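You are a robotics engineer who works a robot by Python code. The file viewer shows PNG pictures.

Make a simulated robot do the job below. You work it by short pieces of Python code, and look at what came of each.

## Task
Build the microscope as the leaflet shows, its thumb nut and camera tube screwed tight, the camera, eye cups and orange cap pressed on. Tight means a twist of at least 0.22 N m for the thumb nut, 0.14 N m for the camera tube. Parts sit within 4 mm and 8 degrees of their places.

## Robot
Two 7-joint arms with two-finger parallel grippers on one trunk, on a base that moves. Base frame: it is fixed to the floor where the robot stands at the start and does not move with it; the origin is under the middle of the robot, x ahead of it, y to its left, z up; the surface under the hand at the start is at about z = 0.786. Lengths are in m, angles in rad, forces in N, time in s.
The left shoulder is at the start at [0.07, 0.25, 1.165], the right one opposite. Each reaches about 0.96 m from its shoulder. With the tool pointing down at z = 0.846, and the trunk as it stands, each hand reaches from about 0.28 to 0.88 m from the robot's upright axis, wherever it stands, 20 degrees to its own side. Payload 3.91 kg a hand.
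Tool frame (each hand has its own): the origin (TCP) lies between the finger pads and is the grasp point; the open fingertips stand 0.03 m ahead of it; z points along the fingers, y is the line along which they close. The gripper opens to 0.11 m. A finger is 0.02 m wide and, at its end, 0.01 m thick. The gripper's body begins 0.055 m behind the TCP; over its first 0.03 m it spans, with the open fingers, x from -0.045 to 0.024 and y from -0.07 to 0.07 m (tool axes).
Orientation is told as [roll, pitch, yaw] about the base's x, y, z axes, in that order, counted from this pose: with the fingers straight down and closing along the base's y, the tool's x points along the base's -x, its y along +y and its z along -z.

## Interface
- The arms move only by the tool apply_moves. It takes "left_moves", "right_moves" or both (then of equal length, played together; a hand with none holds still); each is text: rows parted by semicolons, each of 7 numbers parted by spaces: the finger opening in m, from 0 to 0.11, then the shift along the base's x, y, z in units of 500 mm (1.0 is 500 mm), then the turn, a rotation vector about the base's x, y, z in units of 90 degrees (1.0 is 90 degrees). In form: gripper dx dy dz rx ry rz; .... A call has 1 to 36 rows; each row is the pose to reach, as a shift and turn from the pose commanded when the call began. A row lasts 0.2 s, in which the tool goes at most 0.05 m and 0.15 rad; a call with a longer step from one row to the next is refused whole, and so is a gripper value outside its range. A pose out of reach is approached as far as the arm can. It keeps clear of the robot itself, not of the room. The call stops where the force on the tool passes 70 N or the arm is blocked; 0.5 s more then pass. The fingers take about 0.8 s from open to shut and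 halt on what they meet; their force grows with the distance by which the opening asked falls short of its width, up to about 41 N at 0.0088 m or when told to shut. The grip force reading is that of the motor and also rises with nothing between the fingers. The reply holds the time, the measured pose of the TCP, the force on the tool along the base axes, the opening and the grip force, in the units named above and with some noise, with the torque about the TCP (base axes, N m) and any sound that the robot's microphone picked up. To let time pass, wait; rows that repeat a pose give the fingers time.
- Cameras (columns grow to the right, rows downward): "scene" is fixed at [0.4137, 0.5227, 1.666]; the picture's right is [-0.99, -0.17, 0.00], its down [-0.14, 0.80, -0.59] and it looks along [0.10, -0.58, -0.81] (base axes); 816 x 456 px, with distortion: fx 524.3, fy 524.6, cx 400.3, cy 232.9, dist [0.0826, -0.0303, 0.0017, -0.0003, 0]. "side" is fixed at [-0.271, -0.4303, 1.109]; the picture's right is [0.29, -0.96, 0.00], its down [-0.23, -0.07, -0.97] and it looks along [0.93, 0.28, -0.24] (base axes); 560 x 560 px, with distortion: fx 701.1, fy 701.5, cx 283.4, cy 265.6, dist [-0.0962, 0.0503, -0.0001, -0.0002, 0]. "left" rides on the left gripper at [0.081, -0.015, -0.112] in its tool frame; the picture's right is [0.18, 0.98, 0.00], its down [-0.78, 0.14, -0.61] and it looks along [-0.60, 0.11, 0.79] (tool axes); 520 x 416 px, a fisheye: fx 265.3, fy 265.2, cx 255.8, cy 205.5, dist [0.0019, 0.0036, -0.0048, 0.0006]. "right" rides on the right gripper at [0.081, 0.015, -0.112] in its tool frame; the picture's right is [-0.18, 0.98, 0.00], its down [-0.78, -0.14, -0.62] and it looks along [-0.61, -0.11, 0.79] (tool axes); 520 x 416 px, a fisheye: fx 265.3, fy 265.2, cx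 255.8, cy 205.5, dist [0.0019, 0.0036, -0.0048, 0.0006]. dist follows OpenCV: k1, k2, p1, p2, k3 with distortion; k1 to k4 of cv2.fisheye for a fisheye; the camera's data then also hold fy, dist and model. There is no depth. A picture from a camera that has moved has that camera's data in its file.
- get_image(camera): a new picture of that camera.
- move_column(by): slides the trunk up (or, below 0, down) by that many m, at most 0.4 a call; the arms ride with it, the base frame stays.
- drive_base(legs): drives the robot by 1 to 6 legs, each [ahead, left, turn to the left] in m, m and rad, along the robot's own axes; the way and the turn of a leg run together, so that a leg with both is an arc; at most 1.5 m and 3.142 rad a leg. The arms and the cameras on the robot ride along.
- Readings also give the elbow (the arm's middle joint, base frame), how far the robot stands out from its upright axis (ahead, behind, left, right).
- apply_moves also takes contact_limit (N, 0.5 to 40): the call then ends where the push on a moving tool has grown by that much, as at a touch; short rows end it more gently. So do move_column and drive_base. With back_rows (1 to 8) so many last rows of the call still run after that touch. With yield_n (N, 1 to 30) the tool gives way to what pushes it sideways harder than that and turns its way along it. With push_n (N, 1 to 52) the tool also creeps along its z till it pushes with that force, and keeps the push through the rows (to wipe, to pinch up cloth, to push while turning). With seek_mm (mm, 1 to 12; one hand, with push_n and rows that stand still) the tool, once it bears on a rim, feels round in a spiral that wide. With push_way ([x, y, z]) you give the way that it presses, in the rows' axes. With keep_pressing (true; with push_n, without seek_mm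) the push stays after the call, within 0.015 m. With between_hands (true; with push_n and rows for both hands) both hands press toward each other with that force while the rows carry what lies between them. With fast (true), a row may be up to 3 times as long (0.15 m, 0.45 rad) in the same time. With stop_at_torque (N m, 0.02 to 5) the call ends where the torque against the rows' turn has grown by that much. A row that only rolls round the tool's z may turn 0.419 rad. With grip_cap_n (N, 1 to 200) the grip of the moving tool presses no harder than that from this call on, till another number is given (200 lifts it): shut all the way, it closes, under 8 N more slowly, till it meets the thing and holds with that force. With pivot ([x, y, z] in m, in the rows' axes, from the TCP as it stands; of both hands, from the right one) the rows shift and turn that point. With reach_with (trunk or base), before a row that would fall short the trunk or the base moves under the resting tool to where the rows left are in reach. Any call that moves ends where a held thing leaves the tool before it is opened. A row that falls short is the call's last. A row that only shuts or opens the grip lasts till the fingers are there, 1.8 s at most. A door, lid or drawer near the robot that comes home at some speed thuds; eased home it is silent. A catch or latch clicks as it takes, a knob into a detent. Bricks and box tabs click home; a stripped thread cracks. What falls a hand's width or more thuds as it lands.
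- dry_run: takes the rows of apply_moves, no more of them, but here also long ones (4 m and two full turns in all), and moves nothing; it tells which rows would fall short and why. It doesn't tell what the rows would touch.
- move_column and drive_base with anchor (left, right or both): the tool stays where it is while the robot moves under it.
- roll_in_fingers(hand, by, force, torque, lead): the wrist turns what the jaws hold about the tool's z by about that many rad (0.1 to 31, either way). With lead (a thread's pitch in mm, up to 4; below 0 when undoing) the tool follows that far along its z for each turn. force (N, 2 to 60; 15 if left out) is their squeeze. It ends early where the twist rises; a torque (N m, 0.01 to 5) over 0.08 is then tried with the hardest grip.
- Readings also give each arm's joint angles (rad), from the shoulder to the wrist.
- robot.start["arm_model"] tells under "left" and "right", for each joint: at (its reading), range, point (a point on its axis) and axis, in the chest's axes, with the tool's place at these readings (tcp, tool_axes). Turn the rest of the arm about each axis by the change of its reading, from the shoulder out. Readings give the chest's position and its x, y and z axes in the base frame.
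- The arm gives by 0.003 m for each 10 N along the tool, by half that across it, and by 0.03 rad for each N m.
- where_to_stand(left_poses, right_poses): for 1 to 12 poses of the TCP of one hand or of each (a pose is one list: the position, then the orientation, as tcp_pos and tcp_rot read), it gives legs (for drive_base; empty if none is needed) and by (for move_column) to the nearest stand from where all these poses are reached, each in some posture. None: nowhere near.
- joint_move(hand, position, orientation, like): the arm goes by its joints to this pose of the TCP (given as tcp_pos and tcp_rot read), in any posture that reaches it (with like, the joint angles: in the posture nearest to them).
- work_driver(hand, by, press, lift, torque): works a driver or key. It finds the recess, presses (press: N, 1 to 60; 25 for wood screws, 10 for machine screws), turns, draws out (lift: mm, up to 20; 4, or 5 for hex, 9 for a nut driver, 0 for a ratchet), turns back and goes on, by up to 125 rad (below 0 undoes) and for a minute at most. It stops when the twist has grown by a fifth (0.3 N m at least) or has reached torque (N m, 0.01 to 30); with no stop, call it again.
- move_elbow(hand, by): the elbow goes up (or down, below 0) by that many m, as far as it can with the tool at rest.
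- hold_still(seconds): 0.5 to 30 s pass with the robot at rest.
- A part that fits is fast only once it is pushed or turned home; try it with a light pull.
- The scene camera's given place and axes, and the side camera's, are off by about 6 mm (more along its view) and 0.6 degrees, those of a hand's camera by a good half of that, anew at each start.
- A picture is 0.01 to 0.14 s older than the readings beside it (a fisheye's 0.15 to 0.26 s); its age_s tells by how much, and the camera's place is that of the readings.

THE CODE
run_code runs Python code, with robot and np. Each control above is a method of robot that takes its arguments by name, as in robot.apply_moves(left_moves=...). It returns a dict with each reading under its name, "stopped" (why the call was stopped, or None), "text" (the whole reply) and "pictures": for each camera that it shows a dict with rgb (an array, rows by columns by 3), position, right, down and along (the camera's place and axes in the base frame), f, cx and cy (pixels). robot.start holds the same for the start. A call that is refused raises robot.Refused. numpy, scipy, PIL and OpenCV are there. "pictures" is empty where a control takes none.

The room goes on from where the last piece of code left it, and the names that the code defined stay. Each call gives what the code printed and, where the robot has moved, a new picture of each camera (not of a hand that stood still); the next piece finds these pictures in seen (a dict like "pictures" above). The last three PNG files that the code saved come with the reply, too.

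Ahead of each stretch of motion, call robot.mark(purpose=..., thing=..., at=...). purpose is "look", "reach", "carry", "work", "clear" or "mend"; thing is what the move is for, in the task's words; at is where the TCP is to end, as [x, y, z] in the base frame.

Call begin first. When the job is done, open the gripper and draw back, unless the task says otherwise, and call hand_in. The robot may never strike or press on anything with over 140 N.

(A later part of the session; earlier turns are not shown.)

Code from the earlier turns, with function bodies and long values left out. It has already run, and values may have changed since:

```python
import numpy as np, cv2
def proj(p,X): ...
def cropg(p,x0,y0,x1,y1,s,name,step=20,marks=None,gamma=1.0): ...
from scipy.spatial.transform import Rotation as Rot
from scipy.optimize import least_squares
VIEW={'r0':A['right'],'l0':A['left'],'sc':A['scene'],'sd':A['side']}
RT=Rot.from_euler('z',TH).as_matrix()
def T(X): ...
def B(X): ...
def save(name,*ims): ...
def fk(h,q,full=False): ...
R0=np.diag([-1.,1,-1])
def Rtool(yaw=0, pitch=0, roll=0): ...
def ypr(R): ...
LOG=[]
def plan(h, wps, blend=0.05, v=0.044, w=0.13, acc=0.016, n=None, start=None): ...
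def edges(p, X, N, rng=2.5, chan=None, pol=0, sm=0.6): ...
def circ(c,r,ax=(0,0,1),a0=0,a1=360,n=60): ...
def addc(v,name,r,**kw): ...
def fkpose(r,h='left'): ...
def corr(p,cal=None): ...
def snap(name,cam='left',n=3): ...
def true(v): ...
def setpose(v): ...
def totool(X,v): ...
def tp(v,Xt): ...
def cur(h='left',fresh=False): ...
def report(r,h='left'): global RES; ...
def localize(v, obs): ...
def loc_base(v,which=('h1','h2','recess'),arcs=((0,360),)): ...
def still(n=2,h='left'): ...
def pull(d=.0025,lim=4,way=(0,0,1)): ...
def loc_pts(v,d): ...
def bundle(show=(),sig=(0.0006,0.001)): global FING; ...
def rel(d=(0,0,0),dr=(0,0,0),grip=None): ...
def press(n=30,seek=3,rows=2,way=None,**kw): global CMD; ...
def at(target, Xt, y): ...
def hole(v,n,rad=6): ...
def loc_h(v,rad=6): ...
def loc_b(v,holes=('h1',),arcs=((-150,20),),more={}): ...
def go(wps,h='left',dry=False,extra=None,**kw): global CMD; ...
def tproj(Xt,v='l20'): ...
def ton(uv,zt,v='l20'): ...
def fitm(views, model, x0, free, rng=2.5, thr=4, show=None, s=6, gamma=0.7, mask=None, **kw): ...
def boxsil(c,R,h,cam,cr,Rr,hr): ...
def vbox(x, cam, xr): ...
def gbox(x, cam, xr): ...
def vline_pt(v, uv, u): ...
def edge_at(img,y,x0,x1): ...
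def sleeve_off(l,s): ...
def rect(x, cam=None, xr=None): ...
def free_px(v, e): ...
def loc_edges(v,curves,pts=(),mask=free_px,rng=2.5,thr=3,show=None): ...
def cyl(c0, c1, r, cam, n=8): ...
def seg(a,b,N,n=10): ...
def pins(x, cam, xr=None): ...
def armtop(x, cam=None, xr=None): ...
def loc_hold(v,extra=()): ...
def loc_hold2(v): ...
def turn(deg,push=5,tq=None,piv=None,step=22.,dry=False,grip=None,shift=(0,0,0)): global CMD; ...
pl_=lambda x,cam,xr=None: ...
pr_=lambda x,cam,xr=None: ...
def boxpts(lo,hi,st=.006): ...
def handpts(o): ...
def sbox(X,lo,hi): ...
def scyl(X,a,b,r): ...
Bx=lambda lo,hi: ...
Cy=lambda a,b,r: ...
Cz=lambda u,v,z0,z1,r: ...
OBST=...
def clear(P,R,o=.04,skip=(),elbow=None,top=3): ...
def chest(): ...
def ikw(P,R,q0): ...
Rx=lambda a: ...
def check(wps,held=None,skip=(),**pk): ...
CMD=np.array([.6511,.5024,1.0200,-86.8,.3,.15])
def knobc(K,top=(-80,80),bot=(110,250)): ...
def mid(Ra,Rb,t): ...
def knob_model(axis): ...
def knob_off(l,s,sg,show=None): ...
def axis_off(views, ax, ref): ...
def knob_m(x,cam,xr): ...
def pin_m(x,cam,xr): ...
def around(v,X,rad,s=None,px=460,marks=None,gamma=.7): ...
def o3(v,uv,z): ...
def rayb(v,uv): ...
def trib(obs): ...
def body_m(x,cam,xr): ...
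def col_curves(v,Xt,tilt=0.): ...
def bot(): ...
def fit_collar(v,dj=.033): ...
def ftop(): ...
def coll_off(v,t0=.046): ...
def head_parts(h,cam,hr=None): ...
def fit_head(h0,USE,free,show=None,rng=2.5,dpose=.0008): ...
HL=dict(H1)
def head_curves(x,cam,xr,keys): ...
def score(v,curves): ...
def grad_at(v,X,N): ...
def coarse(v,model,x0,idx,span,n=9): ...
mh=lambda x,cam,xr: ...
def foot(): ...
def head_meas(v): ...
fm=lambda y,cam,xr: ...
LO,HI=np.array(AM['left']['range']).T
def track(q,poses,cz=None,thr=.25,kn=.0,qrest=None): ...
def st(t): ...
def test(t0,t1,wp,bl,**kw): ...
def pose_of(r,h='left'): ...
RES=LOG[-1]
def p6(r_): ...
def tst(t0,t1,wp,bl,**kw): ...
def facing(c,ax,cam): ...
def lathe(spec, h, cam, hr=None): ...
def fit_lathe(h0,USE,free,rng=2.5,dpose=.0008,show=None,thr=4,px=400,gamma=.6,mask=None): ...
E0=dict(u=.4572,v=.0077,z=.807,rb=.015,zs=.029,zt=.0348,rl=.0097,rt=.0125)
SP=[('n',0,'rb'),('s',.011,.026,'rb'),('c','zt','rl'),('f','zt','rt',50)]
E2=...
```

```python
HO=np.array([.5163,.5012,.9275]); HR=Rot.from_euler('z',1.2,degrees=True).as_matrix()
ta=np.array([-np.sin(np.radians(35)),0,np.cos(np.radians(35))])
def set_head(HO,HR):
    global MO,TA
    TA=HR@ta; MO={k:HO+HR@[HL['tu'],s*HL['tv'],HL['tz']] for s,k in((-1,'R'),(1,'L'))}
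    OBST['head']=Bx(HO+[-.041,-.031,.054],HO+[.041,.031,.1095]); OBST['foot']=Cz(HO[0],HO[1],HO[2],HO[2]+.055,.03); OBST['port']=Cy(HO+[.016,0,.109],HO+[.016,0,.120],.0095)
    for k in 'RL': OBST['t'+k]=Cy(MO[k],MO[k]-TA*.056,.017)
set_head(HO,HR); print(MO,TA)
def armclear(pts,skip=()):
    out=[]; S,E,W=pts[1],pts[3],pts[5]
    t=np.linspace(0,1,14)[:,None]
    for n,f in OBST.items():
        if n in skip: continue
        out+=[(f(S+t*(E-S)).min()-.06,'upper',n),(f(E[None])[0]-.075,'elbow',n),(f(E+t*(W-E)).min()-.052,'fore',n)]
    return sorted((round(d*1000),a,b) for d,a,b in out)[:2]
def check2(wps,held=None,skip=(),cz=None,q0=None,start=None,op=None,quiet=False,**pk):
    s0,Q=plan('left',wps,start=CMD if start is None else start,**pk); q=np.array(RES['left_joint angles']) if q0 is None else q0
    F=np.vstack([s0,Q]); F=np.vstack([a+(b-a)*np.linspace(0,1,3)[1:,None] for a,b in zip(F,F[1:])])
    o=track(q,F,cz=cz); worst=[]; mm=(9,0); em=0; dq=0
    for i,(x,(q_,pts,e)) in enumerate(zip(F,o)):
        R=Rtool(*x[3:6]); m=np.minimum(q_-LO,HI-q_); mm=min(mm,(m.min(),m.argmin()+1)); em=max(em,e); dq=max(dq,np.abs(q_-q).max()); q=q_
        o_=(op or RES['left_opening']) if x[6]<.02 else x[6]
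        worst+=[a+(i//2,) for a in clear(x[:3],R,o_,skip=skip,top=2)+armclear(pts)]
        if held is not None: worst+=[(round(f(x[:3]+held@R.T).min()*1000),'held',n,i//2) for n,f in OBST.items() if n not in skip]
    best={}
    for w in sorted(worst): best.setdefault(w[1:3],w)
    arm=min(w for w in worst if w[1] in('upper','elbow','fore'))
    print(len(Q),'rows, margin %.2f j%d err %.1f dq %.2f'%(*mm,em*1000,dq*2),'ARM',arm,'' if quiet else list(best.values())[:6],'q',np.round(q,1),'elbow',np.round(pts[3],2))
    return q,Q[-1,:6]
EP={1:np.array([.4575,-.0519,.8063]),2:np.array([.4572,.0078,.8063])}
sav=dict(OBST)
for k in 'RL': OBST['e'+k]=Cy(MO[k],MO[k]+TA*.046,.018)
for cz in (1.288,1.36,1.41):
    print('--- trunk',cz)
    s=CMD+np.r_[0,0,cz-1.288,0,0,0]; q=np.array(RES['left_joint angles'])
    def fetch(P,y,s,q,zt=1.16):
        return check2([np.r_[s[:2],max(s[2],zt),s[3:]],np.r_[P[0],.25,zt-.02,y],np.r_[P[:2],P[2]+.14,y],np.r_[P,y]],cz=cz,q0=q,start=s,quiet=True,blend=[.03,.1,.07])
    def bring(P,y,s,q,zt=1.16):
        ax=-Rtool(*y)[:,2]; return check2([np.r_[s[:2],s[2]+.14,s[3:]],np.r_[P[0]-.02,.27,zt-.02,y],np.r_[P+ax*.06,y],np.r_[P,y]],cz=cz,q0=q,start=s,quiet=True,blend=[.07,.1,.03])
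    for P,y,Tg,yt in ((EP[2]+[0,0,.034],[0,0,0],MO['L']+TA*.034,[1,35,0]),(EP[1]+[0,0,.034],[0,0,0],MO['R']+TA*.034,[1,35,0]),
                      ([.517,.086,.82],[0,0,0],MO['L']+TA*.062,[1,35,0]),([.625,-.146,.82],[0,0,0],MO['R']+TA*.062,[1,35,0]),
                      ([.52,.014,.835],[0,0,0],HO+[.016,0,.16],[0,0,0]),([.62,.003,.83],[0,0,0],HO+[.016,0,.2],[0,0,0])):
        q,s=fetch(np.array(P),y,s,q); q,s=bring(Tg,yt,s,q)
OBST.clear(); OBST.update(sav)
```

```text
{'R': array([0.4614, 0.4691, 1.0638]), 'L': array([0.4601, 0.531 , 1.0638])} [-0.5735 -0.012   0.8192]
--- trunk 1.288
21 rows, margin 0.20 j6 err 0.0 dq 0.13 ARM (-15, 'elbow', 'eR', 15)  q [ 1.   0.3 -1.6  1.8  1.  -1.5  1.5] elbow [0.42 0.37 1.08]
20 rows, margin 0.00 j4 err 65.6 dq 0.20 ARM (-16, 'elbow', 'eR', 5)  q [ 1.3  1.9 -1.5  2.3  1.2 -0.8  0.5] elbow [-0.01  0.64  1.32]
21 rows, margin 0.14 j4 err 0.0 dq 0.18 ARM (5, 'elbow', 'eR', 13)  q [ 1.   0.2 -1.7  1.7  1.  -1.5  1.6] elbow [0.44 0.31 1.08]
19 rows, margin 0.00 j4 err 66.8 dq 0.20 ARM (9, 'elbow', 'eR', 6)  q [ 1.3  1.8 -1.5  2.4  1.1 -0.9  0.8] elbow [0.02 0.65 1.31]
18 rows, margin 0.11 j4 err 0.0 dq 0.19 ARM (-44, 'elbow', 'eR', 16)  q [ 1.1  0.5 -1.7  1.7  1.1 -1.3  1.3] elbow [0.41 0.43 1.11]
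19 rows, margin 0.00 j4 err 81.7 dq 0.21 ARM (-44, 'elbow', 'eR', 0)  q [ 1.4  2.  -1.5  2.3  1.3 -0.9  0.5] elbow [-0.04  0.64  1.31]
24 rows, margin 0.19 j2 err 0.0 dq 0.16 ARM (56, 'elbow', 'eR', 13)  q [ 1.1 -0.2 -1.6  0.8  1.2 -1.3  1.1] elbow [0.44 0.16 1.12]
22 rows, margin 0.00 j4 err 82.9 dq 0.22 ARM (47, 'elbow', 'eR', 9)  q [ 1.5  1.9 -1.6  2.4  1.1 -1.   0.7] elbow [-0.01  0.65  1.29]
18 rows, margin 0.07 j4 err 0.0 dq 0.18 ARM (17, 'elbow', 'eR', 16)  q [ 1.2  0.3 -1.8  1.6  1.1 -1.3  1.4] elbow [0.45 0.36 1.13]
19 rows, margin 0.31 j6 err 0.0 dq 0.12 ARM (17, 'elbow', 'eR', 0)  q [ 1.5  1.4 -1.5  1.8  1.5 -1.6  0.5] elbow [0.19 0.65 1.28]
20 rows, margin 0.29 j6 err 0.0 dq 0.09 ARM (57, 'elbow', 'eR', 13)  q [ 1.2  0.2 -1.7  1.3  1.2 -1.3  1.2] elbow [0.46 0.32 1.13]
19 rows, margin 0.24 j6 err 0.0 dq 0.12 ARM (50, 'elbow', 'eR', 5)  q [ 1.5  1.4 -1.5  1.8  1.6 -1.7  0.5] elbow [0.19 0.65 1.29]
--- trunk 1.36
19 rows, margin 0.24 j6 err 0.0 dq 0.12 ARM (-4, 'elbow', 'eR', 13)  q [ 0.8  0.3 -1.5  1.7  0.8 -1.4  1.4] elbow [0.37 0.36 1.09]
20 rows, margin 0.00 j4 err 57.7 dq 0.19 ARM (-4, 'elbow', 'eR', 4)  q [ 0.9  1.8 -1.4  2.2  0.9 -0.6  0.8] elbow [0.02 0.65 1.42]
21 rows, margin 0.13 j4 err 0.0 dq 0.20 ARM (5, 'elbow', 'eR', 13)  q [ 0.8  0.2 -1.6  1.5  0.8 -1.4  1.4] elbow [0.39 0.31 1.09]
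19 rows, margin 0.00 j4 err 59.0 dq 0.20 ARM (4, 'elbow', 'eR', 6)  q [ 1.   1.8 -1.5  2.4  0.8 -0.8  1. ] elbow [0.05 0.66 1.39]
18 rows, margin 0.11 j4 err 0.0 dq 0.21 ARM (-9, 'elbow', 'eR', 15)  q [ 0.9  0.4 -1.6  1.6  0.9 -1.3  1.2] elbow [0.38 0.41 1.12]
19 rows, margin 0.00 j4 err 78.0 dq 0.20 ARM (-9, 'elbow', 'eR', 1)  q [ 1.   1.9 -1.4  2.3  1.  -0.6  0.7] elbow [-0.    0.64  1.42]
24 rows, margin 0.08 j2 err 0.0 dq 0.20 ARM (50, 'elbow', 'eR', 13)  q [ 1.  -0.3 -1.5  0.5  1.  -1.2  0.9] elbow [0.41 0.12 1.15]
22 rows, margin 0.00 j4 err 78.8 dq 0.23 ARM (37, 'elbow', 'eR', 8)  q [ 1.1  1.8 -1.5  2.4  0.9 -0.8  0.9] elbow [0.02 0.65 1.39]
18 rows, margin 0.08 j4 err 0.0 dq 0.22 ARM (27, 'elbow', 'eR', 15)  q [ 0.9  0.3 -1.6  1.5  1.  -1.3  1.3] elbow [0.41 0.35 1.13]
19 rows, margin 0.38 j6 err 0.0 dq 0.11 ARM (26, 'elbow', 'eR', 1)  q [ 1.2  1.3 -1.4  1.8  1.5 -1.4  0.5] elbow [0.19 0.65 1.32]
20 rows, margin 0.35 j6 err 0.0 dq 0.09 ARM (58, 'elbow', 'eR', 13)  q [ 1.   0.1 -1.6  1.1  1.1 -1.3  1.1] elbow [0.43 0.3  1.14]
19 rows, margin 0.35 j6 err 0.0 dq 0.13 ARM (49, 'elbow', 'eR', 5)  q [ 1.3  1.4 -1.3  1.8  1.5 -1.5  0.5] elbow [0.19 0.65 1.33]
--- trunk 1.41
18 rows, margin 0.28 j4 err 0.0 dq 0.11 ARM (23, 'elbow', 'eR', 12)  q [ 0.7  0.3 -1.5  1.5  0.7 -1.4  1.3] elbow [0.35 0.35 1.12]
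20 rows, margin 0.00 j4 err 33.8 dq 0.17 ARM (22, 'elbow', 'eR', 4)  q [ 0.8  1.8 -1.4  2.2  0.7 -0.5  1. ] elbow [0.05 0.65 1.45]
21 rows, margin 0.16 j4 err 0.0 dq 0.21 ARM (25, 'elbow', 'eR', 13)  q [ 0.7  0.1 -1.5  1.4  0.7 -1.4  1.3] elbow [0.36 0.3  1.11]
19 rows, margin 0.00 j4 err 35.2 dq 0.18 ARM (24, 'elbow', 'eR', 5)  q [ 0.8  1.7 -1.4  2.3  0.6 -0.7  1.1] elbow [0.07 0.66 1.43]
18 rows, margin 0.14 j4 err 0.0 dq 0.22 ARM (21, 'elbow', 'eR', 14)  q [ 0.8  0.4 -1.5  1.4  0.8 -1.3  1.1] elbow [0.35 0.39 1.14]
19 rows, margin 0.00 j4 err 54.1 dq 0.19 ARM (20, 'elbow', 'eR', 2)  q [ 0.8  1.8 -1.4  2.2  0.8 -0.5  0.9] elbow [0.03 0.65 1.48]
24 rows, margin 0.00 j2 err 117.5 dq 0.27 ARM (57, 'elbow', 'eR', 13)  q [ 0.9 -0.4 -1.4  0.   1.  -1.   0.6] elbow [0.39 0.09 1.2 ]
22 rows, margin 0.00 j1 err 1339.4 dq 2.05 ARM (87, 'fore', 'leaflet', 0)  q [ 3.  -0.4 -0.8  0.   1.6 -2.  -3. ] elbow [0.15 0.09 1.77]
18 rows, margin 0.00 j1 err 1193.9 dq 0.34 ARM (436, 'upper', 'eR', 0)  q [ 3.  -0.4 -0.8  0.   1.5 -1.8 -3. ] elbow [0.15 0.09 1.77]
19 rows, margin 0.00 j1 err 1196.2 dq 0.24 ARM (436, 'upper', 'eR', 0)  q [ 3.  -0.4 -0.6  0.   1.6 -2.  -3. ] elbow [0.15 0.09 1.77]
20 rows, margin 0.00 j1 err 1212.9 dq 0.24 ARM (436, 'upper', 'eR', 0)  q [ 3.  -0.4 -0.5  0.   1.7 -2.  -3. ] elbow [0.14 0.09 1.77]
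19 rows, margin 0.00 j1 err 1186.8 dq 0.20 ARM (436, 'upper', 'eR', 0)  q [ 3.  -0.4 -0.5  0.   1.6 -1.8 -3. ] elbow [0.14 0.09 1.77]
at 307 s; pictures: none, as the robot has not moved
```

```python
def track(q,poses,cz=None,thr=.25):
    c,C=chest(); c=np.array(c); out=[]
    if cz is not None: c=c+np.array(cz)      # offset of the chest
    q=np.array(q,float)
    for x in poses:
        P=C.T@(x[:3]-c); R=C.T@Rtool(*x[3:6])
        for it in range(6):
            p,r,pts,axs=fk('left',q,True); e=np.r_[P-p,0.3*Rot.from_matrix(R@r.T).as_rotvec()]
            J=np.vstack([np.cross(axs,p-pts).T,0.3*axs.T]); Ji=J.T@np.linalg.inv(J@J.T+1e-5*np.eye(6))
            m=np.minimum(q-LO,HI-q); g=-np.sign(q-(LO+HI)/2)*np.maximum(0,thr-m)*.5
            dq=Ji@e+(np.eye(7)-Ji@J)@g*(it<3); dq*=min(1,.2/(np.abs(dq).max()+1e-9)); q=np.clip(q+dq,LO,HI)
        p,r,pts,axs=fk('left',q,True); out.append((q.copy(),c+pts@C.T,np.linalg.norm(P-p)))
    return out
print([l for l in RES['text'].split('\n') if 'stands' in l or 'right' in l]); print(chest())
for nm,uv in (('table2 corner',(582,157)),('table2 corner b',(641,45)),('table2 c',(632,172))): print(nm,np.round(o3('sc30',uv,.75),2))
for nm,uv in (('table2 leg',(540,297)),('wall corner floor',(432,130)),('wall floor',(560,212)),('bench leg',(447,318)),('base edge',(464,420)),('base edge',(560,312))): print(nm,np.round(o3('sc30',uv,0 if 'base' not in nm else .25),2))
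sav=dict(OBST)
for k in 'RL': OBST['e'+k]=Cy(MO[k],MO[k]+TA*.046,.018)
for off in ([0,-.12,.05],[-.03,-.14,.05],[-.02,-.14,.0]):
    print('--- stand',off)
    s=CMD+np.r_[off,0,0,0]; q=np.array(RES['left_joint angles'])
    def fetch(P,y,s,q,zt=1.13):
        ax=-Rtool(*s[3:6])[:,2]
        return check2([np.r_[s[:3]+ax*.05,s[3:]],np.r_[P[0],.25,zt-.04,y],np.r_[P[:2],P[2]+.14,y],np.r_[P,y]],cz=off,q0=q,start=s,quiet=True,blend=[.03,.1,.07])
    def bring(P,y,s,q,zt=1.13):
        ax=-Rtool(*y)[:,2]; return check2([np.r_[s[:2],s[2]+.14,s[3:]],np.r_[P[0]+.02,.3,zt,(np.array(y)+s[3:])/2],np.r_[P+ax*.05,y],np.r_[P,y]],cz=off,q0=q,start=s,quiet=True,blend=[.07,.1,.03])
    for P,y,Tg,yt in ((EP[2]+[0,0,.034],[0,0,0],MO['L']+TA*.034,[1,35,0]),(EP[1]+[0,0,.034],[0,0,0],MO['R']+TA*.034,[1,35,0]),
                      ([.517,.086,.82],[0,0,0],MO['L']+TA*.062,[1,35,0]),([.625,-.146,.82],[0,0,0],MO['R']+TA*.062,[1,35,0]),
                      ([.52,.014,.835],[0,0,0],HO+[.016,0,.16],[0,0,0]),([.62,.003,.83],[0,0,0],HO+[.016,0,.2],[0,0,0])):
        q,s=fetch(np.array(P),y,s,q); q,s=bring(Tg,yt,s,q)
OBST.clear(); OBST.update(sav)
```

```text
['right_tcp_pos: [0.2398, -0.5265, 1.2511]', 'right_tcp_rot: [0.001, 0.003, -0.356]', 'right_force: [0.3, -0.3, 0.0]', 'right_ft_torque: [0.02, 0.0, 0.03]', 'right_opening: 0.11', 'right_finger_force: 0.1', 'right_joint angles: [1.63, 1.501, -1.138, 2.225, 1.89, -1.951, 0.796]', 'right_elbow: [-0.0793, -0.6537, 1.298]', 'stands out: [0.537, 0.29, 0.718, 0.722]']
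(array([0.0339, 0.0082, 1.288 ]), array([[ 1.    , -0.0118,  0.0024],
       [ 0.0118,  1.    ,  0.0006],
       [-0.0025, -0.0006,  1.    ]]))
table2 corner [ 0.28 -0.36  0.75]
table2 corner b [ 0.28 -0.86  0.75]
table2 c [ 0.16 -0.37  0.75]
table2 leg [ 0.24 -0.42  0.  ]
wall corner floor [ 0.98 -0.99  0.  ]
wall floor [ 0.31 -0.83  0.  ]
bench leg [ 0.48 -0.18  0.  ]
base edge [0.27 0.18 0.25]
base edge [ 0.16 -0.25  0.25]
--- stand [0, -0.12, 0.05]
16 rows, margin 0.28 j4 err 0.0 dq 0.11 ARM (42, 'elbow', 'eR', 10)  q [ 0.7  0.6 -1.4  1.9  0.8 -1.5  1.2] elbow [0.33 0.35 1.09]
19 rows, margin 0.17 j4 err 0.0 dq 0.19 ARM (42, 'elbow', 'eR', 4)  q [ 0.9  1.9 -1.4  2.   1.6 -0.5  0.1] elbow [0.   0.52 1.41]
20 rows, margin 0.25 j6 err 0.0 dq 0.20 ARM (42, 'elbow', 'eR', 13)  q [ 0.7  0.5 -1.4  1.8  0.8 -1.5  1.3] elbow [0.34 0.3  1.07]
19 rows, margin 0.16 j4 err 0.0 dq 0.20 ARM (42, 'elbow', 'eR', 5)  q [ 0.8  1.9 -1.3  2.1  1.3 -0.5  0.5] elbow [0.01 0.52 1.42]
17 rows, margin 0.29 j4 err 0.0 dq 0.23 ARM (52, 'elbow', 'eR', 12)  q [ 0.7  0.7 -1.3  1.7  0.9 -1.4  1. ] elbow [0.3  0.38 1.09]
18 rows, margin 0.17 j4 err 0.0 dq 0.21 ARM (53, 'elbow', 'eR', 3)  q [ 0.9  2.  -1.3  2.   1.6 -0.5  0. ] elbow [-0.02  0.51  1.44]
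24 rows, margin 0.24 j6 err 0.0 dq 0.21 ARM (45, 'elbow', 'eR', 13)  q [ 0.9  0.1 -1.3  1.1  0.9 -1.4  1. ] elbow [0.41 0.14 1.08]
22 rows, margin 0.16 j4 err 0.0 dq 0.20 ARM (42, 'elbow', 'eR', 8)  q [ 0.8  2.  -1.2  2.2  1.3 -0.5  0.4] elbow [-0.01  0.51  1.45]
18 rows, margin 0.24 j6 err 0.0 dq 0.25 ARM (45, 'elbow', 'eR', 12)  q [ 0.7  0.5 -1.2  1.7  0.8 -1.5  1. ] elbow [0.32 0.33 1.07]
18 rows, margin 0.24 j6 err 0.0 dq 0.11 ARM (44, 'elbow', 'eR', 5)  q [ 0.8  1.4 -0.9  1.6  1.5 -1.5  0.1] elbow [0.16 0.53 1.29]
19 rows, margin 0.25 j6 err 0.0 dq 0.09 ARM (42, 'elbow', 'eR', 11)  q [ 0.8  0.4 -1.2  1.3  0.9 -1.4  0.9] elbow [0.37 0.27 1.08]
19 rows, margin 0.24 j6 err 0.0 dq 0.11 ARM (41, 'elbow', 'eR', 6)  q [ 0.9  1.4 -0.9  1.6  1.5 -1.6  0.1] elbow [0.16 0.53 1.3 ]
--- stand [-0.03, -0.14, 0.05]
15 rows, margin 0.35 j6 err 0.0 dq 0.10 ARM (75, 'elbow', 'eR', 10)  q [ 0.8  0.6 -1.4  1.8  0.9 -1.4  1.2] elbow [0.3  0.34 1.1 ]
19 rows, margin 0.27 j4 err 0.0 dq 0.18 ARM (75, 'elbow', 'eR', 3)  q [ 0.9  1.8 -1.3  1.8  1.6 -0.5  0. ] elbow [-0.01  0.51  1.4 ]
20 rows, margin 0.28 j6 err 0.0 dq 0.19 ARM (74, 'elbow', 'eR', 13)  q [ 0.8  0.5 -1.4  1.7  0.8 -1.5  1.2] elbow [0.32 0.29 1.08]
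19 rows, margin 0.26 j4 err 0.0 dq 0.19 ARM (74, 'elbow', 'eR', 5)  q [ 0.8  1.8 -1.2  2.   1.4 -0.5  0.4] elbow [-0.    0.51  1.4 ]
17 rows, margin 0.36 j6 err 0.0 dq 0.22 ARM (83, 'elbow', 'eR', 12)  q [ 0.7  0.7 -1.3  1.6  0.9 -1.4  0.9] elbow [0.28 0.36 1.1 ]
18 rows, margin 0.28 j4 err 0.0 dq 0.19 ARM (84, 'elbow', 'eR', 3)  q [ 0.9  1.9 -1.3  1.9  1.7 -0.5 -0. ] elbow [-0.02  0.5   1.42]
24 rows, margin 0.26 j6 err 0.0 dq 0.19 ARM (76, 'elbow', 'eR', 12)  q [ 0.9  0.  -1.3  1.   0.9 -1.4  0.9] elbow [0.38 0.12 1.09]
22 rows, margin 0.26 j4 err 0.0 dq 0.19 ARM (73, 'elbow', 'eR', 8)  q [ 0.8  1.9 -1.2  2.1  1.4 -0.5  0.3] elbow [-0.02  0.5   1.43]
18 rows, margin 0.26 j6 err 0.0 dq 0.24 ARM (78, 'elbow', 'eR', 11)  q [ 0.7  0.5 -1.2  1.6  0.8 -1.5  1. ] elbow [0.3  0.31 1.07]
18 rows, margin 0.24 j6 err 0.0 dq 0.11 ARM (77, 'elbow', 'eR', 4)  q [ 0.9  1.3 -0.9  1.4  1.4 -1.6  0.1] elbow [0.16 0.5  1.27]
19 rows, margin 0.25 j6 err 0.0 dq 0.09 ARM (73, 'elbow', 'eR', 11)  q [ 0.8  0.4 -1.2  1.2  0.9 -1.4  0.8] elbow [0.35 0.25 1.09]
19 rows, margin 0.24 j6 err 0.0 dq 0.10 ARM (73, 'elbow', 'eR', 6)  q [ 1.   1.3 -0.9  1.5  1.4 -1.7  0.1] elbow [0.16 0.5  1.29]
--- stand [-0.02, -0.14, 0.0]
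15 rows, margin 0.27 j6 err 0.0 dq 0.11 ARM (49, 'elbow', 'eR', 9)  q [ 0.8  0.7 -1.4  1.9  0.9 -1.5  1.2] elbow [0.32 0.35 1.06]
19 rows, margin 0.22 j4 err 0.0 dq 0.16 ARM (49, 'elbow', 'eR', 4)  q [ 1.   1.9 -1.3  1.9  1.7 -0.7 -0. ] elbow [-0.02  0.5   1.35]
20 rows, margin 0.23 j6 err 0.0 dq 0.17 ARM (47, 'elbow', 'eR', 13)  q [ 0.8  0.5 -1.4  1.9  0.9 -1.5  1.3] elbow [0.35 0.3  1.05]
19 rows, margin 0.21 j4 err 0.0 dq 0.17 ARM (46, 'elbow', 'eR', 5)  q [ 1.   1.9 -1.3  2.1  1.5 -0.7  0.3] elbow [-0.02  0.5   1.35]
17 rows, margin 0.30 j6 err 0.0 dq 0.20 ARM (57, 'elbow', 'eR', 12)  q [ 0.8  0.7 -1.3  1.8  1.  -1.4  1. ] elbow [0.3  0.38 1.08]
18 rows, margin 0.24 j4 err 0.0 dq 0.17 ARM (58, 'elbow', 'eR', 3)  q [ 1.1  2.  -1.3  1.9  1.7 -0.7 -0. ] elbow [-0.04  0.49  1.36]
24 rows, margin 0.23 j6 err 0.0 dq 0.17 ARM (52, 'elbow', 'eR', 12)  q [ 1.   0.1 -1.4  1.1  1.  -1.4  1. ] elbow [0.41 0.15 1.07]
22 rows, margin 0.23 j4 err 0.0 dq 0.16 ARM (47, 'elbow', 'eR', 8)  q [ 1.   2.  -1.3  2.1  1.5 -0.7  0.2] elbow [-0.04  0.49  1.36]
18 rows, margin 0.25 j6 err 0.0 dq 0.20 ARM (47, 'elbow', 'eR', 12)  q [ 0.8  0.6 -1.3  1.7  0.9 -1.5  1.1] elbow [0.33 0.33 1.06]
18 rows, margin 0.22 j6 err 0.0 dq 0.11 ARM (47, 'elbow', 'eR', 4)  q [ 1.1  1.4 -1.1  1.5  1.5 -1.6  0.1] elbow [0.16 0.51 1.26]
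19 rows, margin 0.25 j6 err 0.0 dq 0.09 ARM (51, 'elbow', 'eR', 11)  q [ 1.   0.4 -1.3  1.4  1.  -1.4  0.9] elbow [0.38 0.28 1.08]
19 rows, margin 0.19 j6 err 0.0 dq 0.11 ARM (49, 'elbow', 'eR', 6)  q [ 1.3  1.4 -1.1  1.5  1.5 -1.7  0.1] elbow [0.17 0.51 1.27]
at 307 s; pictures: none, as the robot has not moved
```

```python
sav=dict(OBST)
for k in 'RL': OBST['e'+k]=Cy(MO[k],MO[k]+TA*.046,.018)
for off in ([-.05,-.09,.06],[-.06,-.07,.04]):
    print('--- stand',off)
    s=CMD+np.r_[off,0,0,0]; q=np.array(RES['left_joint angles'])
    for P,y,Tg,yt in ((EP[2]+[0,0,.034],[0,0,0],MO['L']+TA*.034,[1,35,0]),(EP[1]+[0,0,.034],[0,0,0],MO['R']+TA*.034,[1,35,0]),
                      ([.517,.086,.82],[0,0,0],MO['L']+TA*.062,[1,35,0]),([.625,-.146,.82],[0,0,0],MO['R']+TA*.062,[1,35,0]),
                      ([.52,.014,.835],[0,0,0],HO+[.016,0,.16],[0,0,0]),([.62,.003,.83],[0,0,0],HO+[.016,0,.2],[0,0,0])):
        q,s=fetch(np.array(P),y,s,q); q,s=bring(Tg,yt,s,q)
OBST.clear(); OBST.update(sav)
snap('r5','right',n=2) if False else None
pr=robot.get_image(camera='right')['pictures']['right']
save('a.png',cropg(VIEW['sc'],400,0,816,456,2,None,50,gamma=.6),cropg(pr,0,0,520,416,1.6,None,50,gamma=.6))
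save('b.png',cropg(VIEW['r0'],0,0,520,416,1.5,None,50,gamma=.6),cropg(VIEW['r1'],0,0,520,416,1.5,None,50,gamma=.6))
```

```text
--- stand [-0.05, -0.09, 0.06]
16 rows, margin 0.33 j6 err 0.0 dq 0.10 ARM (63, 'elbow', 'eR', 10)  q [ 0.8  0.5 -1.4  1.7  0.9 -1.4  1.2] elbow [0.3  0.34 1.09]
19 rows, margin 0.29 j4 err 0.0 dq 0.16 ARM (63, 'elbow', 'eR', 4)  q [ 0.9  1.8 -1.3  1.9  1.4 -0.6  0.3] elbow [-0.01  0.56  1.4 ]
20 rows, margin 0.28 j6 err 0.0 dq 0.18 ARM (63, 'elbow', 'eR', 13)  q [ 0.8  0.3 -1.4  1.6  0.8 -1.5  1.2] elbow [0.32 0.29 1.08]
19 rows, margin 0.28 j4 err 0.0 dq 0.20 ARM (63, 'elbow', 'eR', 5)  q [ 0.8  1.8 -1.2  2.1  1.1 -0.6  0.6] elbow [0.01 0.57 1.39]
17 rows, margin 0.34 j4 err 0.0 dq 0.23 ARM (68, 'elbow', 'eR', 12)  q [ 0.8  0.6 -1.3  1.5  0.9 -1.4  0.9] elbow [0.29 0.37 1.1 ]
18 rows, margin 0.26 j4 err 0.0 dq 0.16 ARM (69, 'elbow', 'eR', 3)  q [ 0.8  1.9 -1.2  2.   1.4 -0.6  0.3] elbow [-0.02  0.56  1.42]
24 rows, margin 0.26 j2 err 0.0 dq 0.18 ARM (70, 'elbow', 'eR', 12)  q [ 0.9 -0.1 -1.3  0.7  0.9 -1.3  0.8] elbow [0.37 0.1  1.12]
22 rows, margin 0.24 j4 err 0.0 dq 0.20 ARM (63, 'elbow', 'eR', 9)  q [ 0.8  1.8 -1.2  2.1  1.2 -0.6  0.6] elbow [-0.01  0.56  1.41]
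18 rows, margin 0.28 j6 err 0.0 dq 0.23 ARM (64, 'elbow', 'eR', 11)  q [ 0.8  0.4 -1.3  1.5  0.9 -1.4  1. ] elbow [0.31 0.31 1.09]
18 rows, margin 0.24 j6 err 0.0 dq 0.10 ARM (63, 'elbow', 'eR', 5)  q [ 0.9  1.2 -0.9  1.5  1.4 -1.6  0.2] elbow [0.16 0.54 1.27]
19 rows, margin 0.27 j6 err 0.0 dq 0.08 ARM (66, 'elbow', 'eR', 11)  q [ 0.9  0.2 -1.2  1.1  0.9 -1.4  0.8] elbow [0.35 0.25 1.1 ]
19 rows, margin 0.24 j6 err 0.0 dq 0.10 ARM (64, 'elbow', 'eR', 6)  q [ 1.   1.3 -0.9  1.5  1.4 -1.7  0.2] elbow [0.17 0.55 1.29]
--- stand [-0.06, -0.07, 0.04]
17 rows, margin 0.28 j6 err 0.0 dq 0.10 ARM (51, 'elbow', 'eR', 11)  q [ 0.8  0.4 -1.4  1.7  0.9 -1.5  1.2] elbow [0.31 0.34 1.08]
19 rows, margin 0.29 j4 err 0.0 dq 0.16 ARM (51, 'elbow', 'eR', 4)  q [ 0.9  1.8 -1.2  2.   1.3 -0.6  0.4] elbow [-0.01  0.58  1.37]
20 rows, margin 0.25 j6 err 0.0 dq 0.19 ARM (51, 'elbow', 'eR', 13)  q [ 0.8  0.3 -1.4  1.6  0.9 -1.5  1.2] elbow [0.33 0.29 1.07]
19 rows, margin 0.27 j6 err 0.0 dq 0.20 ARM (51, 'elbow', 'eR', 5)  q [ 0.8  1.7 -1.2  2.1  1.1 -0.7  0.6] elbow [0.   0.59 1.36]
17 rows, margin 0.30 j6 err 0.0 dq 0.23 ARM (55, 'elbow', 'eR', 12)  q [ 0.8  0.5 -1.3  1.5  0.9 -1.4  1. ] elbow [0.3  0.37 1.09]
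18 rows, margin 0.26 j4 err 0.0 dq 0.16 ARM (56, 'elbow', 'eR', 3)  q [ 0.9  1.8 -1.2  2.   1.4 -0.6  0.3] elbow [-0.03  0.58  1.39]
24 rows, margin 0.20 j2 err 0.0 dq 0.18 ARM (59, 'elbow', 'eR', 12)  q [ 1.  -0.2 -1.3  0.6  1.  -1.3  0.8] elbow [0.37 0.09 1.12]
22 rows, margin 0.22 j2 err 0.0 dq 0.20 ARM (51, 'elbow', 'eR', 9)  q [ 0.8  1.8 -1.1  2.2  1.2 -0.7  0.6] elbow [-0.02  0.58  1.38]
18 rows, margin 0.25 j6 err 0.0 dq 0.23 ARM (51, 'elbow', 'eR', 11)  q [ 0.8  0.4 -1.3  1.5  0.9 -1.5  1. ] elbow [0.32 0.32 1.08]
18 rows, margin 0.23 j6 err 0.0 dq 0.10 ARM (50, 'elbow', 'eR', 5)  q [ 1.1  1.2 -1.   1.5  1.4 -1.6  0.2] elbow [0.17 0.56 1.26]
19 rows, margin 0.27 j6 err 0.0 dq 0.08 ARM (58, 'elbow', 'eR', 11)  q [ 1.   0.2 -1.3  1.1  1.  -1.4  0.8] elbow [0.36 0.26 1.1 ]
19 rows, margin 0.23 j6 err 0.0 dq 0.10 ARM (56, 'elbow', 'eR', 6)  q [ 1.2  1.2 -1.1  1.5  1.4 -1.7  0.2] elbow [0.17 0.56 1.28]
at 307 s; pictures: a.png, b.png
```

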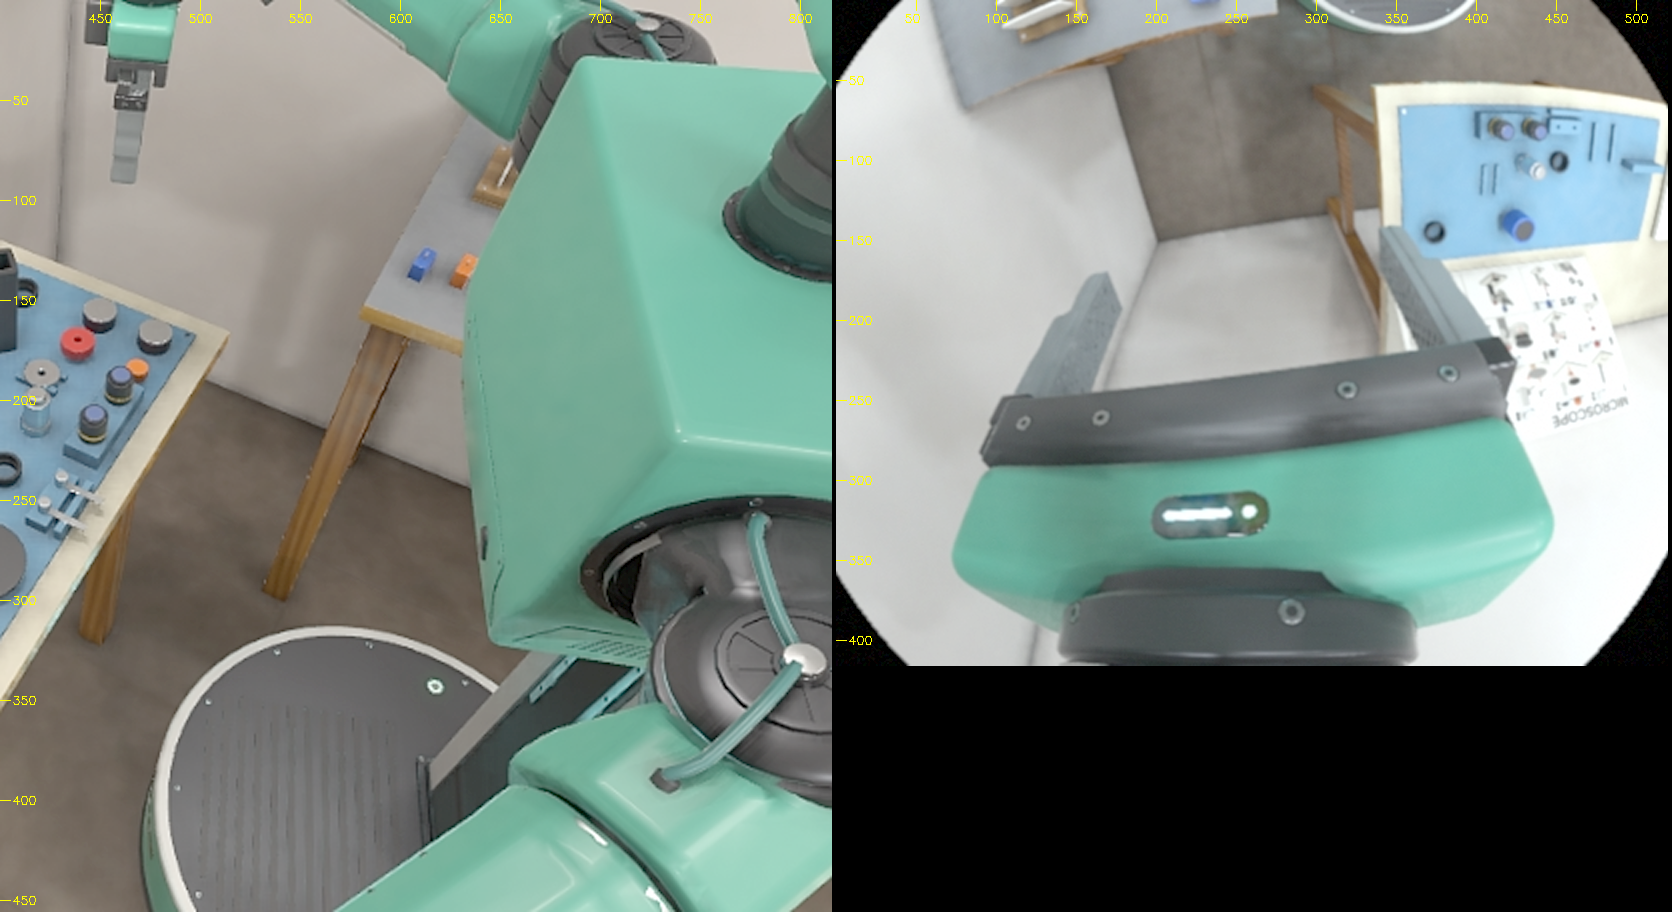

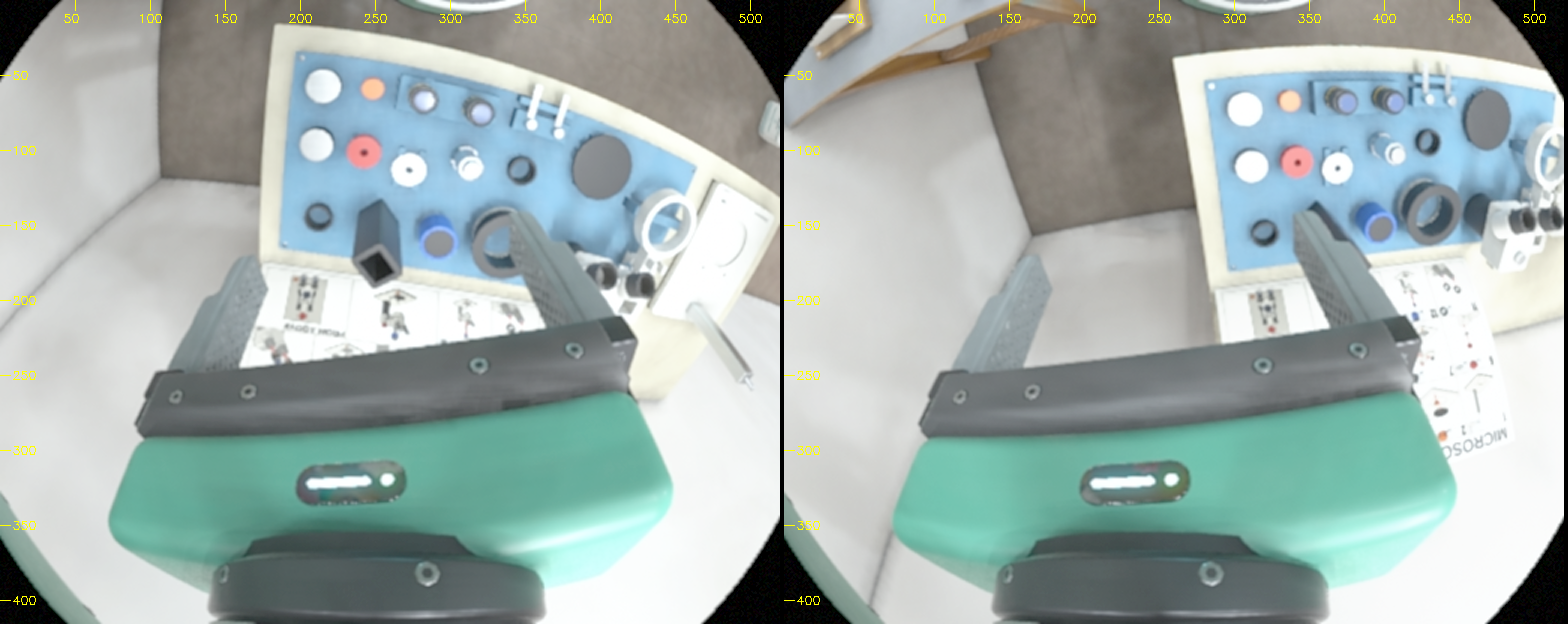

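```python
for uv in ((507,193),(635,243),(570,218)): print('wall',np.round(o3('sc',uv,0),3))
def swivel(q,by):
    c,C=chest(); q=np.array(q,float); p0,r0,pts,axs=fk('left',q,True); z0=pts[3][2]
    for it in range(600):
        p,r,pts,axs=fk('left',q,True)
        if (pts[3][2]-z0)*np.sign(by)>=abs(by): break
        J=np.vstack([np.cross(axs,p-pts).T,0.3*axs.T]); n=np.linalg.svd(J)[2][-1]; dz=(np.cross(axs[:3],pts[3]-pts[:3]).T@n[:3])[2]
        q=q+.01*n*np.sign(dz*by)+np.linalg.pinv(J)@np.r_[p0-p,0.3*Rot.from_matrix(r0@r.T).as_rotvec()]
    return q
def fetch(P,y,s,q,zt=1.15):
    ax=-Rtool(*s[3:6])[:,2]
    return check2([np.r_[s[:3]+ax*.05,s[3:]],np.r_[.50,.36,zt,(np.array(y)*2+s[3:])/3],np.r_[P[:2],P[2]+.14,y],np.r_[P,y]],cz=off,q0=q,start=s,quiet=True,blend=[.03,.1,.07])
def bring(P,y,s,q,zt=1.15):
    ax=-Rtool(*y)[:,2]; return check2([np.r_[s[:2],s[2]+.14,s[3:]],np.r_[.50,.36,zt,(np.array(y)+2*s[3:])/3],np.r_[P+ax*.05,y],np.r_[P,y]],cz=off,q0=q,start=s,quiet=True,blend=[.07,.1,.03])
sav=dict(OBST)
for k in 'RL': OBST['e'+k]=Cy(MO[k],MO[k]+TA*.046,.018)
for off,by in (([0,0,0.],.13),([0,0,.05],.10),([0,0,.05],.15)):
    print('--- stand',off,by)
    s=CMD+np.r_[off,0,0,0]; q=swivel(RES['left_joint angles'],by); print(np.round(q,2))
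    for P,y,Tg,yt in ((EP[2]+[0,0,.034],[0,0,0],MO['L']+TA*.034,[1,35,0]),(EP[1]+[0,0,.034],[0,0,0],MO['R']+TA*.034,[1,35,0]),
                      ([.517,.086,.82],[0,0,0],MO['L']+TA*.062,[1,35,0]),([.625,-.146,.82],[0,0,0],MO['R']+TA*.062,[1,35,0]),
                      ([.52,.014,.835],[0,0,0],HO+[.016,0,.16],[0,0,0]),([.62,.003,.83],[0,0,0],HO+[.016,0,.2],[0,0,0])):
        q,s=fetch(np.array(P),y,s,q); q,s=bring(Tg,yt,s,q)
OBST.clear(); OBST.update(sav)
```

```text
wall [ 0.535 -0.815  0.   ]
wall [ 0.015 -0.829  0.   ]
wall [ 0.267 -0.821  0.   ]
--- stand [0, 0, 0.0] 0.13
[ 2.48  1.24 -2.88  1.94  1.56 -0.93  0.58]
19 rows, margin 0.06 j3 err 0.0 dq 0.74 ARM (65, 'fore', 'eL', 0)  q [ 1.5  0.1 -2.2  1.8  1.3 -0.9  1.8] elbow [0.49 0.3  1.26]
19 rows, margin 0.16 j4 err 0.0 dq 0.22 ARM (126, 'fore', 'eL', 18)  q [ 2.4  2.1 -2.3  2.3  1.1 -1.3  0.3] elbow [-0.01  0.62  1.15]
21 rows, margin 0.16 j4 err 0.0 dq 0.21 ARM (134, 'fore', 'eL', 0)  q [ 1.5 -0.  -2.2  1.7  1.4 -0.9  1.8] elbow [0.5  0.24 1.26]
19 rows, margin 0.06 j4 err 0.0 dq 0.27 ARM (126, 'fore', 'eR', 18)  q [ 2.4  1.9 -2.3  2.4  1.1 -1.2  0.6] elbow [0.01 0.64 1.18]
17 rows, margin 0.06 j4 err 0.0 dq 0.26 ARM (104, 'elbow', 'eR', 16)  q [ 1.5  0.3 -2.3  1.7  1.4 -0.9  1.5] elbow [0.48 0.36 1.26]
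18 rows, margin 0.14 j4 err 0.0 dq 0.22 ARM (107, 'elbow', 'eR', 0)  q [ 2.5  2.1 -2.2  2.3  1.2 -1.4  0.3] elbow [-0.02  0.61  1.13]
23 rows, margin 0.14 j2 err 0.0 dq 0.23 ARM (136, 'fore', 'leaflet', 22)  q [ 1.3 -0.3 -2.1  0.8  1.7 -1.1  1.1] elbow [0.46 0.14 1.18]
22 rows, margin 0.03 j4 err 0.0 dq 0.22 ARM (140, 'fore', 'leaflet', 0)  q [ 2.1  1.9 -2.1  2.4  1.1 -1.2  0.6] elbow [-0.01  0.64  1.22]
18 rows, margin 0.03 j4 err 0.0 dq 0.23 ARM (101, 'elbow', 'eR', 17)  q [ 1.4  0.2 -2.1  1.6  1.4 -1.   1.5] elbow [0.49 0.33 1.22]
18 rows, margin 0.38 j4 err 0.0 dq 0.12 ARM (103, 'elbow', 'eR', 0)  q [ 2.   1.3 -2.1  1.8  1.6 -1.4  0.5] elbow [0.19 0.65 1.32]
19 rows, margin 0.43 j4 err 0.0 dq 0.12 ARM (122, 'elbow', 'eR', 18)  q [ 1.4  0.1 -2.1  1.3  1.5 -1.   1.2] elbow [0.49 0.29 1.21]
19 rows, margin 0.40 j6 err 0.0 dq 0.12 ARM (123, 'elbow', 'eR', 0)  q [ 2.1  1.3 -2.1  1.8  1.7 -1.5  0.5] elbow [0.19 0.65 1.33]
--- stand [0, 0, 0.05] 0.1
[ 2.37  1.32 -2.71  1.94  1.51 -1.03  0.57]
19 rows, margin 0.11 j3 err 0.0 dq 0.51 ARM (112, 'fore', 'eL', 0)  q [ 1.4  0.1 -2.3  1.7  1.3 -0.9  1.7] elbow [0.49 0.3  1.26]
19 rows, margin 0.17 j4 err 0.0 dq 0.22 ARM (126, 'fore', 'eL', 18)  q [ 2.3  2.  -2.3  2.2  1.1 -1.1  0.4] elbow [-0.03  0.62  1.22]
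21 rows, margin 0.17 j4 err 0.0 dq 0.21 ARM (134, 'fore', 'eL', 0)  q [ 1.4 -0.  -2.2  1.6  1.3 -0.9  1.7] elbow [0.49 0.24 1.25]
19 rows, margin 0.08 j4 err 0.0 dq 0.27 ARM (126, 'fore', 'eR', 18)  q [ 2.1  1.9 -2.4  2.4  0.9 -1.   0.7] elbow [0.01 0.64 1.27]
17 rows, margin 0.07 j4 err 0.0 dq 0.24 ARM (98, 'elbow', 'eR', 16)  q [ 1.4  0.3 -2.2  1.6  1.3 -0.9  1.5] elbow [0.47 0.36 1.25]
18 rows, margin 0.14 j4 err 0.0 dq 0.22 ARM (102, 'elbow', 'eR', 0)  q [ 2.3  2.1 -2.3  2.3  1.1 -1.2  0.3] elbow [-0.04  0.61  1.21]
23 rows, margin 0.09 j2 err 0.0 dq 0.22 ARM (136, 'fore', 'leaflet', 22)  q [ 1.2 -0.3 -2.   0.7  1.6 -1.1  1. ] elbow [0.44 0.12 1.18]
22 rows, margin 0.03 j4 err 0.0 dq 0.22 ARM (140, 'fore', 'leaflet', 0)  q [ 1.9  1.9 -2.1  2.4  1.  -1.   0.7] elbow [-0.01  0.64  1.29]
18 rows, margin 0.03 j4 err 0.0 dq 0.22 ARM (96, 'elbow', 'eR', 17)  q [ 1.3  0.2 -2.1  1.5  1.3 -1.   1.5] elbow [0.47 0.33 1.22]
18 rows, margin 0.39 j4 err 0.0 dq 0.12 ARM (98, 'elbow', 'eR', 0)  q [ 1.8  1.3 -2.   1.8  1.6 -1.4  0.5] elbow [0.2  0.65 1.36]
19 rows, margin 0.43 j4 err 0.0 dq 0.12 ARM (126, 'elbow', 'eR', 18)  q [ 1.3  0.1 -2.   1.2  1.5 -1.   1.2] elbow [0.48 0.29 1.21]
19 rows, margin 0.43 j4 err 0.0 dq 0.12 ARM (127, 'elbow', 'eR', 0)  q [ 1.9  1.4 -2.   1.8  1.6 -1.4  0.5] elbow [0.19 0.65 1.36]
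--- stand [0, 0, 0.05] 0.15
[ 2.51  1.18 -2.96  1.94  1.6  -0.87  0.58]
19 rows, margin 0.03 j3 err 0.0 dq 0.85 ARM (112, 'fore', 'eL', 0)  q [ 1.4  0.1 -2.3  1.7  1.3 -0.9  1.7] elbow [0.49 0.3  1.26]
19 rows, margin 0.17 j4 err 0.0 dq 0.22 ARM (126, 'fore', 'eL', 18)  q [ 2.3  2.  -2.3  2.2  1.1 -1.1  0.4] elbow [-0.03  0.62  1.22]
21 rows, margin 0.17 j4 err 0.0 dq 0.21 ARM (134, 'fore', 'eL', 0)  q [ 1.4 -0.  -2.2  1.6  1.3 -0.9  1.7] elbow [0.49 0.24 1.25]
19 rows, margin 0.08 j4 err 0.0 dq 0.27 ARM (126, 'fore', 'eR', 18)  q [ 2.1  1.9 -2.4  2.4  0.9 -1.   0.7] elbow [0.01 0.64 1.27]
17 rows, margin 0.07 j4 err 0.0 dq 0.24 ARM (98, 'elbow', 'eR', 16)  q [ 1.4  0.3 -2.2  1.6  1.3 -0.9  1.5] elbow [0.47 0.36 1.25]
18 rows, margin 0.14 j4 err 0.0 dq 0.22 ARM (102, 'elbow', 'eR', 0)  q [ 2.3  2.1 -2.3  2.3  1.1 -1.2  0.3] elbow [-0.04  0.61  1.21]
23 rows, margin 0.09 j2 err 0.0 dq 0.22 ARM (136, 'fore', 'leaflet', 22)  q [ 1.2 -0.3 -2.   0.7  1.6 -1.1  1. ] elbow [0.44 0.12 1.18]
22 rows, margin 0.03 j4 err 0.0 dq 0.22 ARM (140, 'fore', 'leaflet', 0)  q [ 1.9  1.9 -2.1  2.4  1.  -1.   0.7] elbow [-0.01  0.64  1.29]
18 rows, margin 0.03 j4 err 0.0 dq 0.22 ARM (96, 'elbow', 'eR', 17)  q [ 1.3  0.2 -2.1  1.5  1.3 -1.   1.5] elbow [0.47 0.33 1.22]
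18 rows, margin 0.39 j4 err 0.0 dq 0.12 ARM (98, 'elbow', 'eR', 0)  q [ 1.8  1.3 -2.   1.8  1.6 -1.4  0.5] elbow [0.2  0.65 1.36]
19 rows, margin 0.43 j4 err 0.0 dq 0.12 ARM (126, 'elbow', 'eR', 18)  q [ 1.3  0.1 -2.   1.2  1.5 -1.   1.2] elbow [0.48 0.29 1.21]
19 rows, margin 0.43 j4 err 0.0 dq 0.12 ARM (127, 'elbow', 'eR', 0)  q [ 1.9  1.4 -2.   1.8  1.6 -1.4  0.5] elbow [0.19 0.65 1.36]
at 307 s; pictures: none, as the robot has not moved
```

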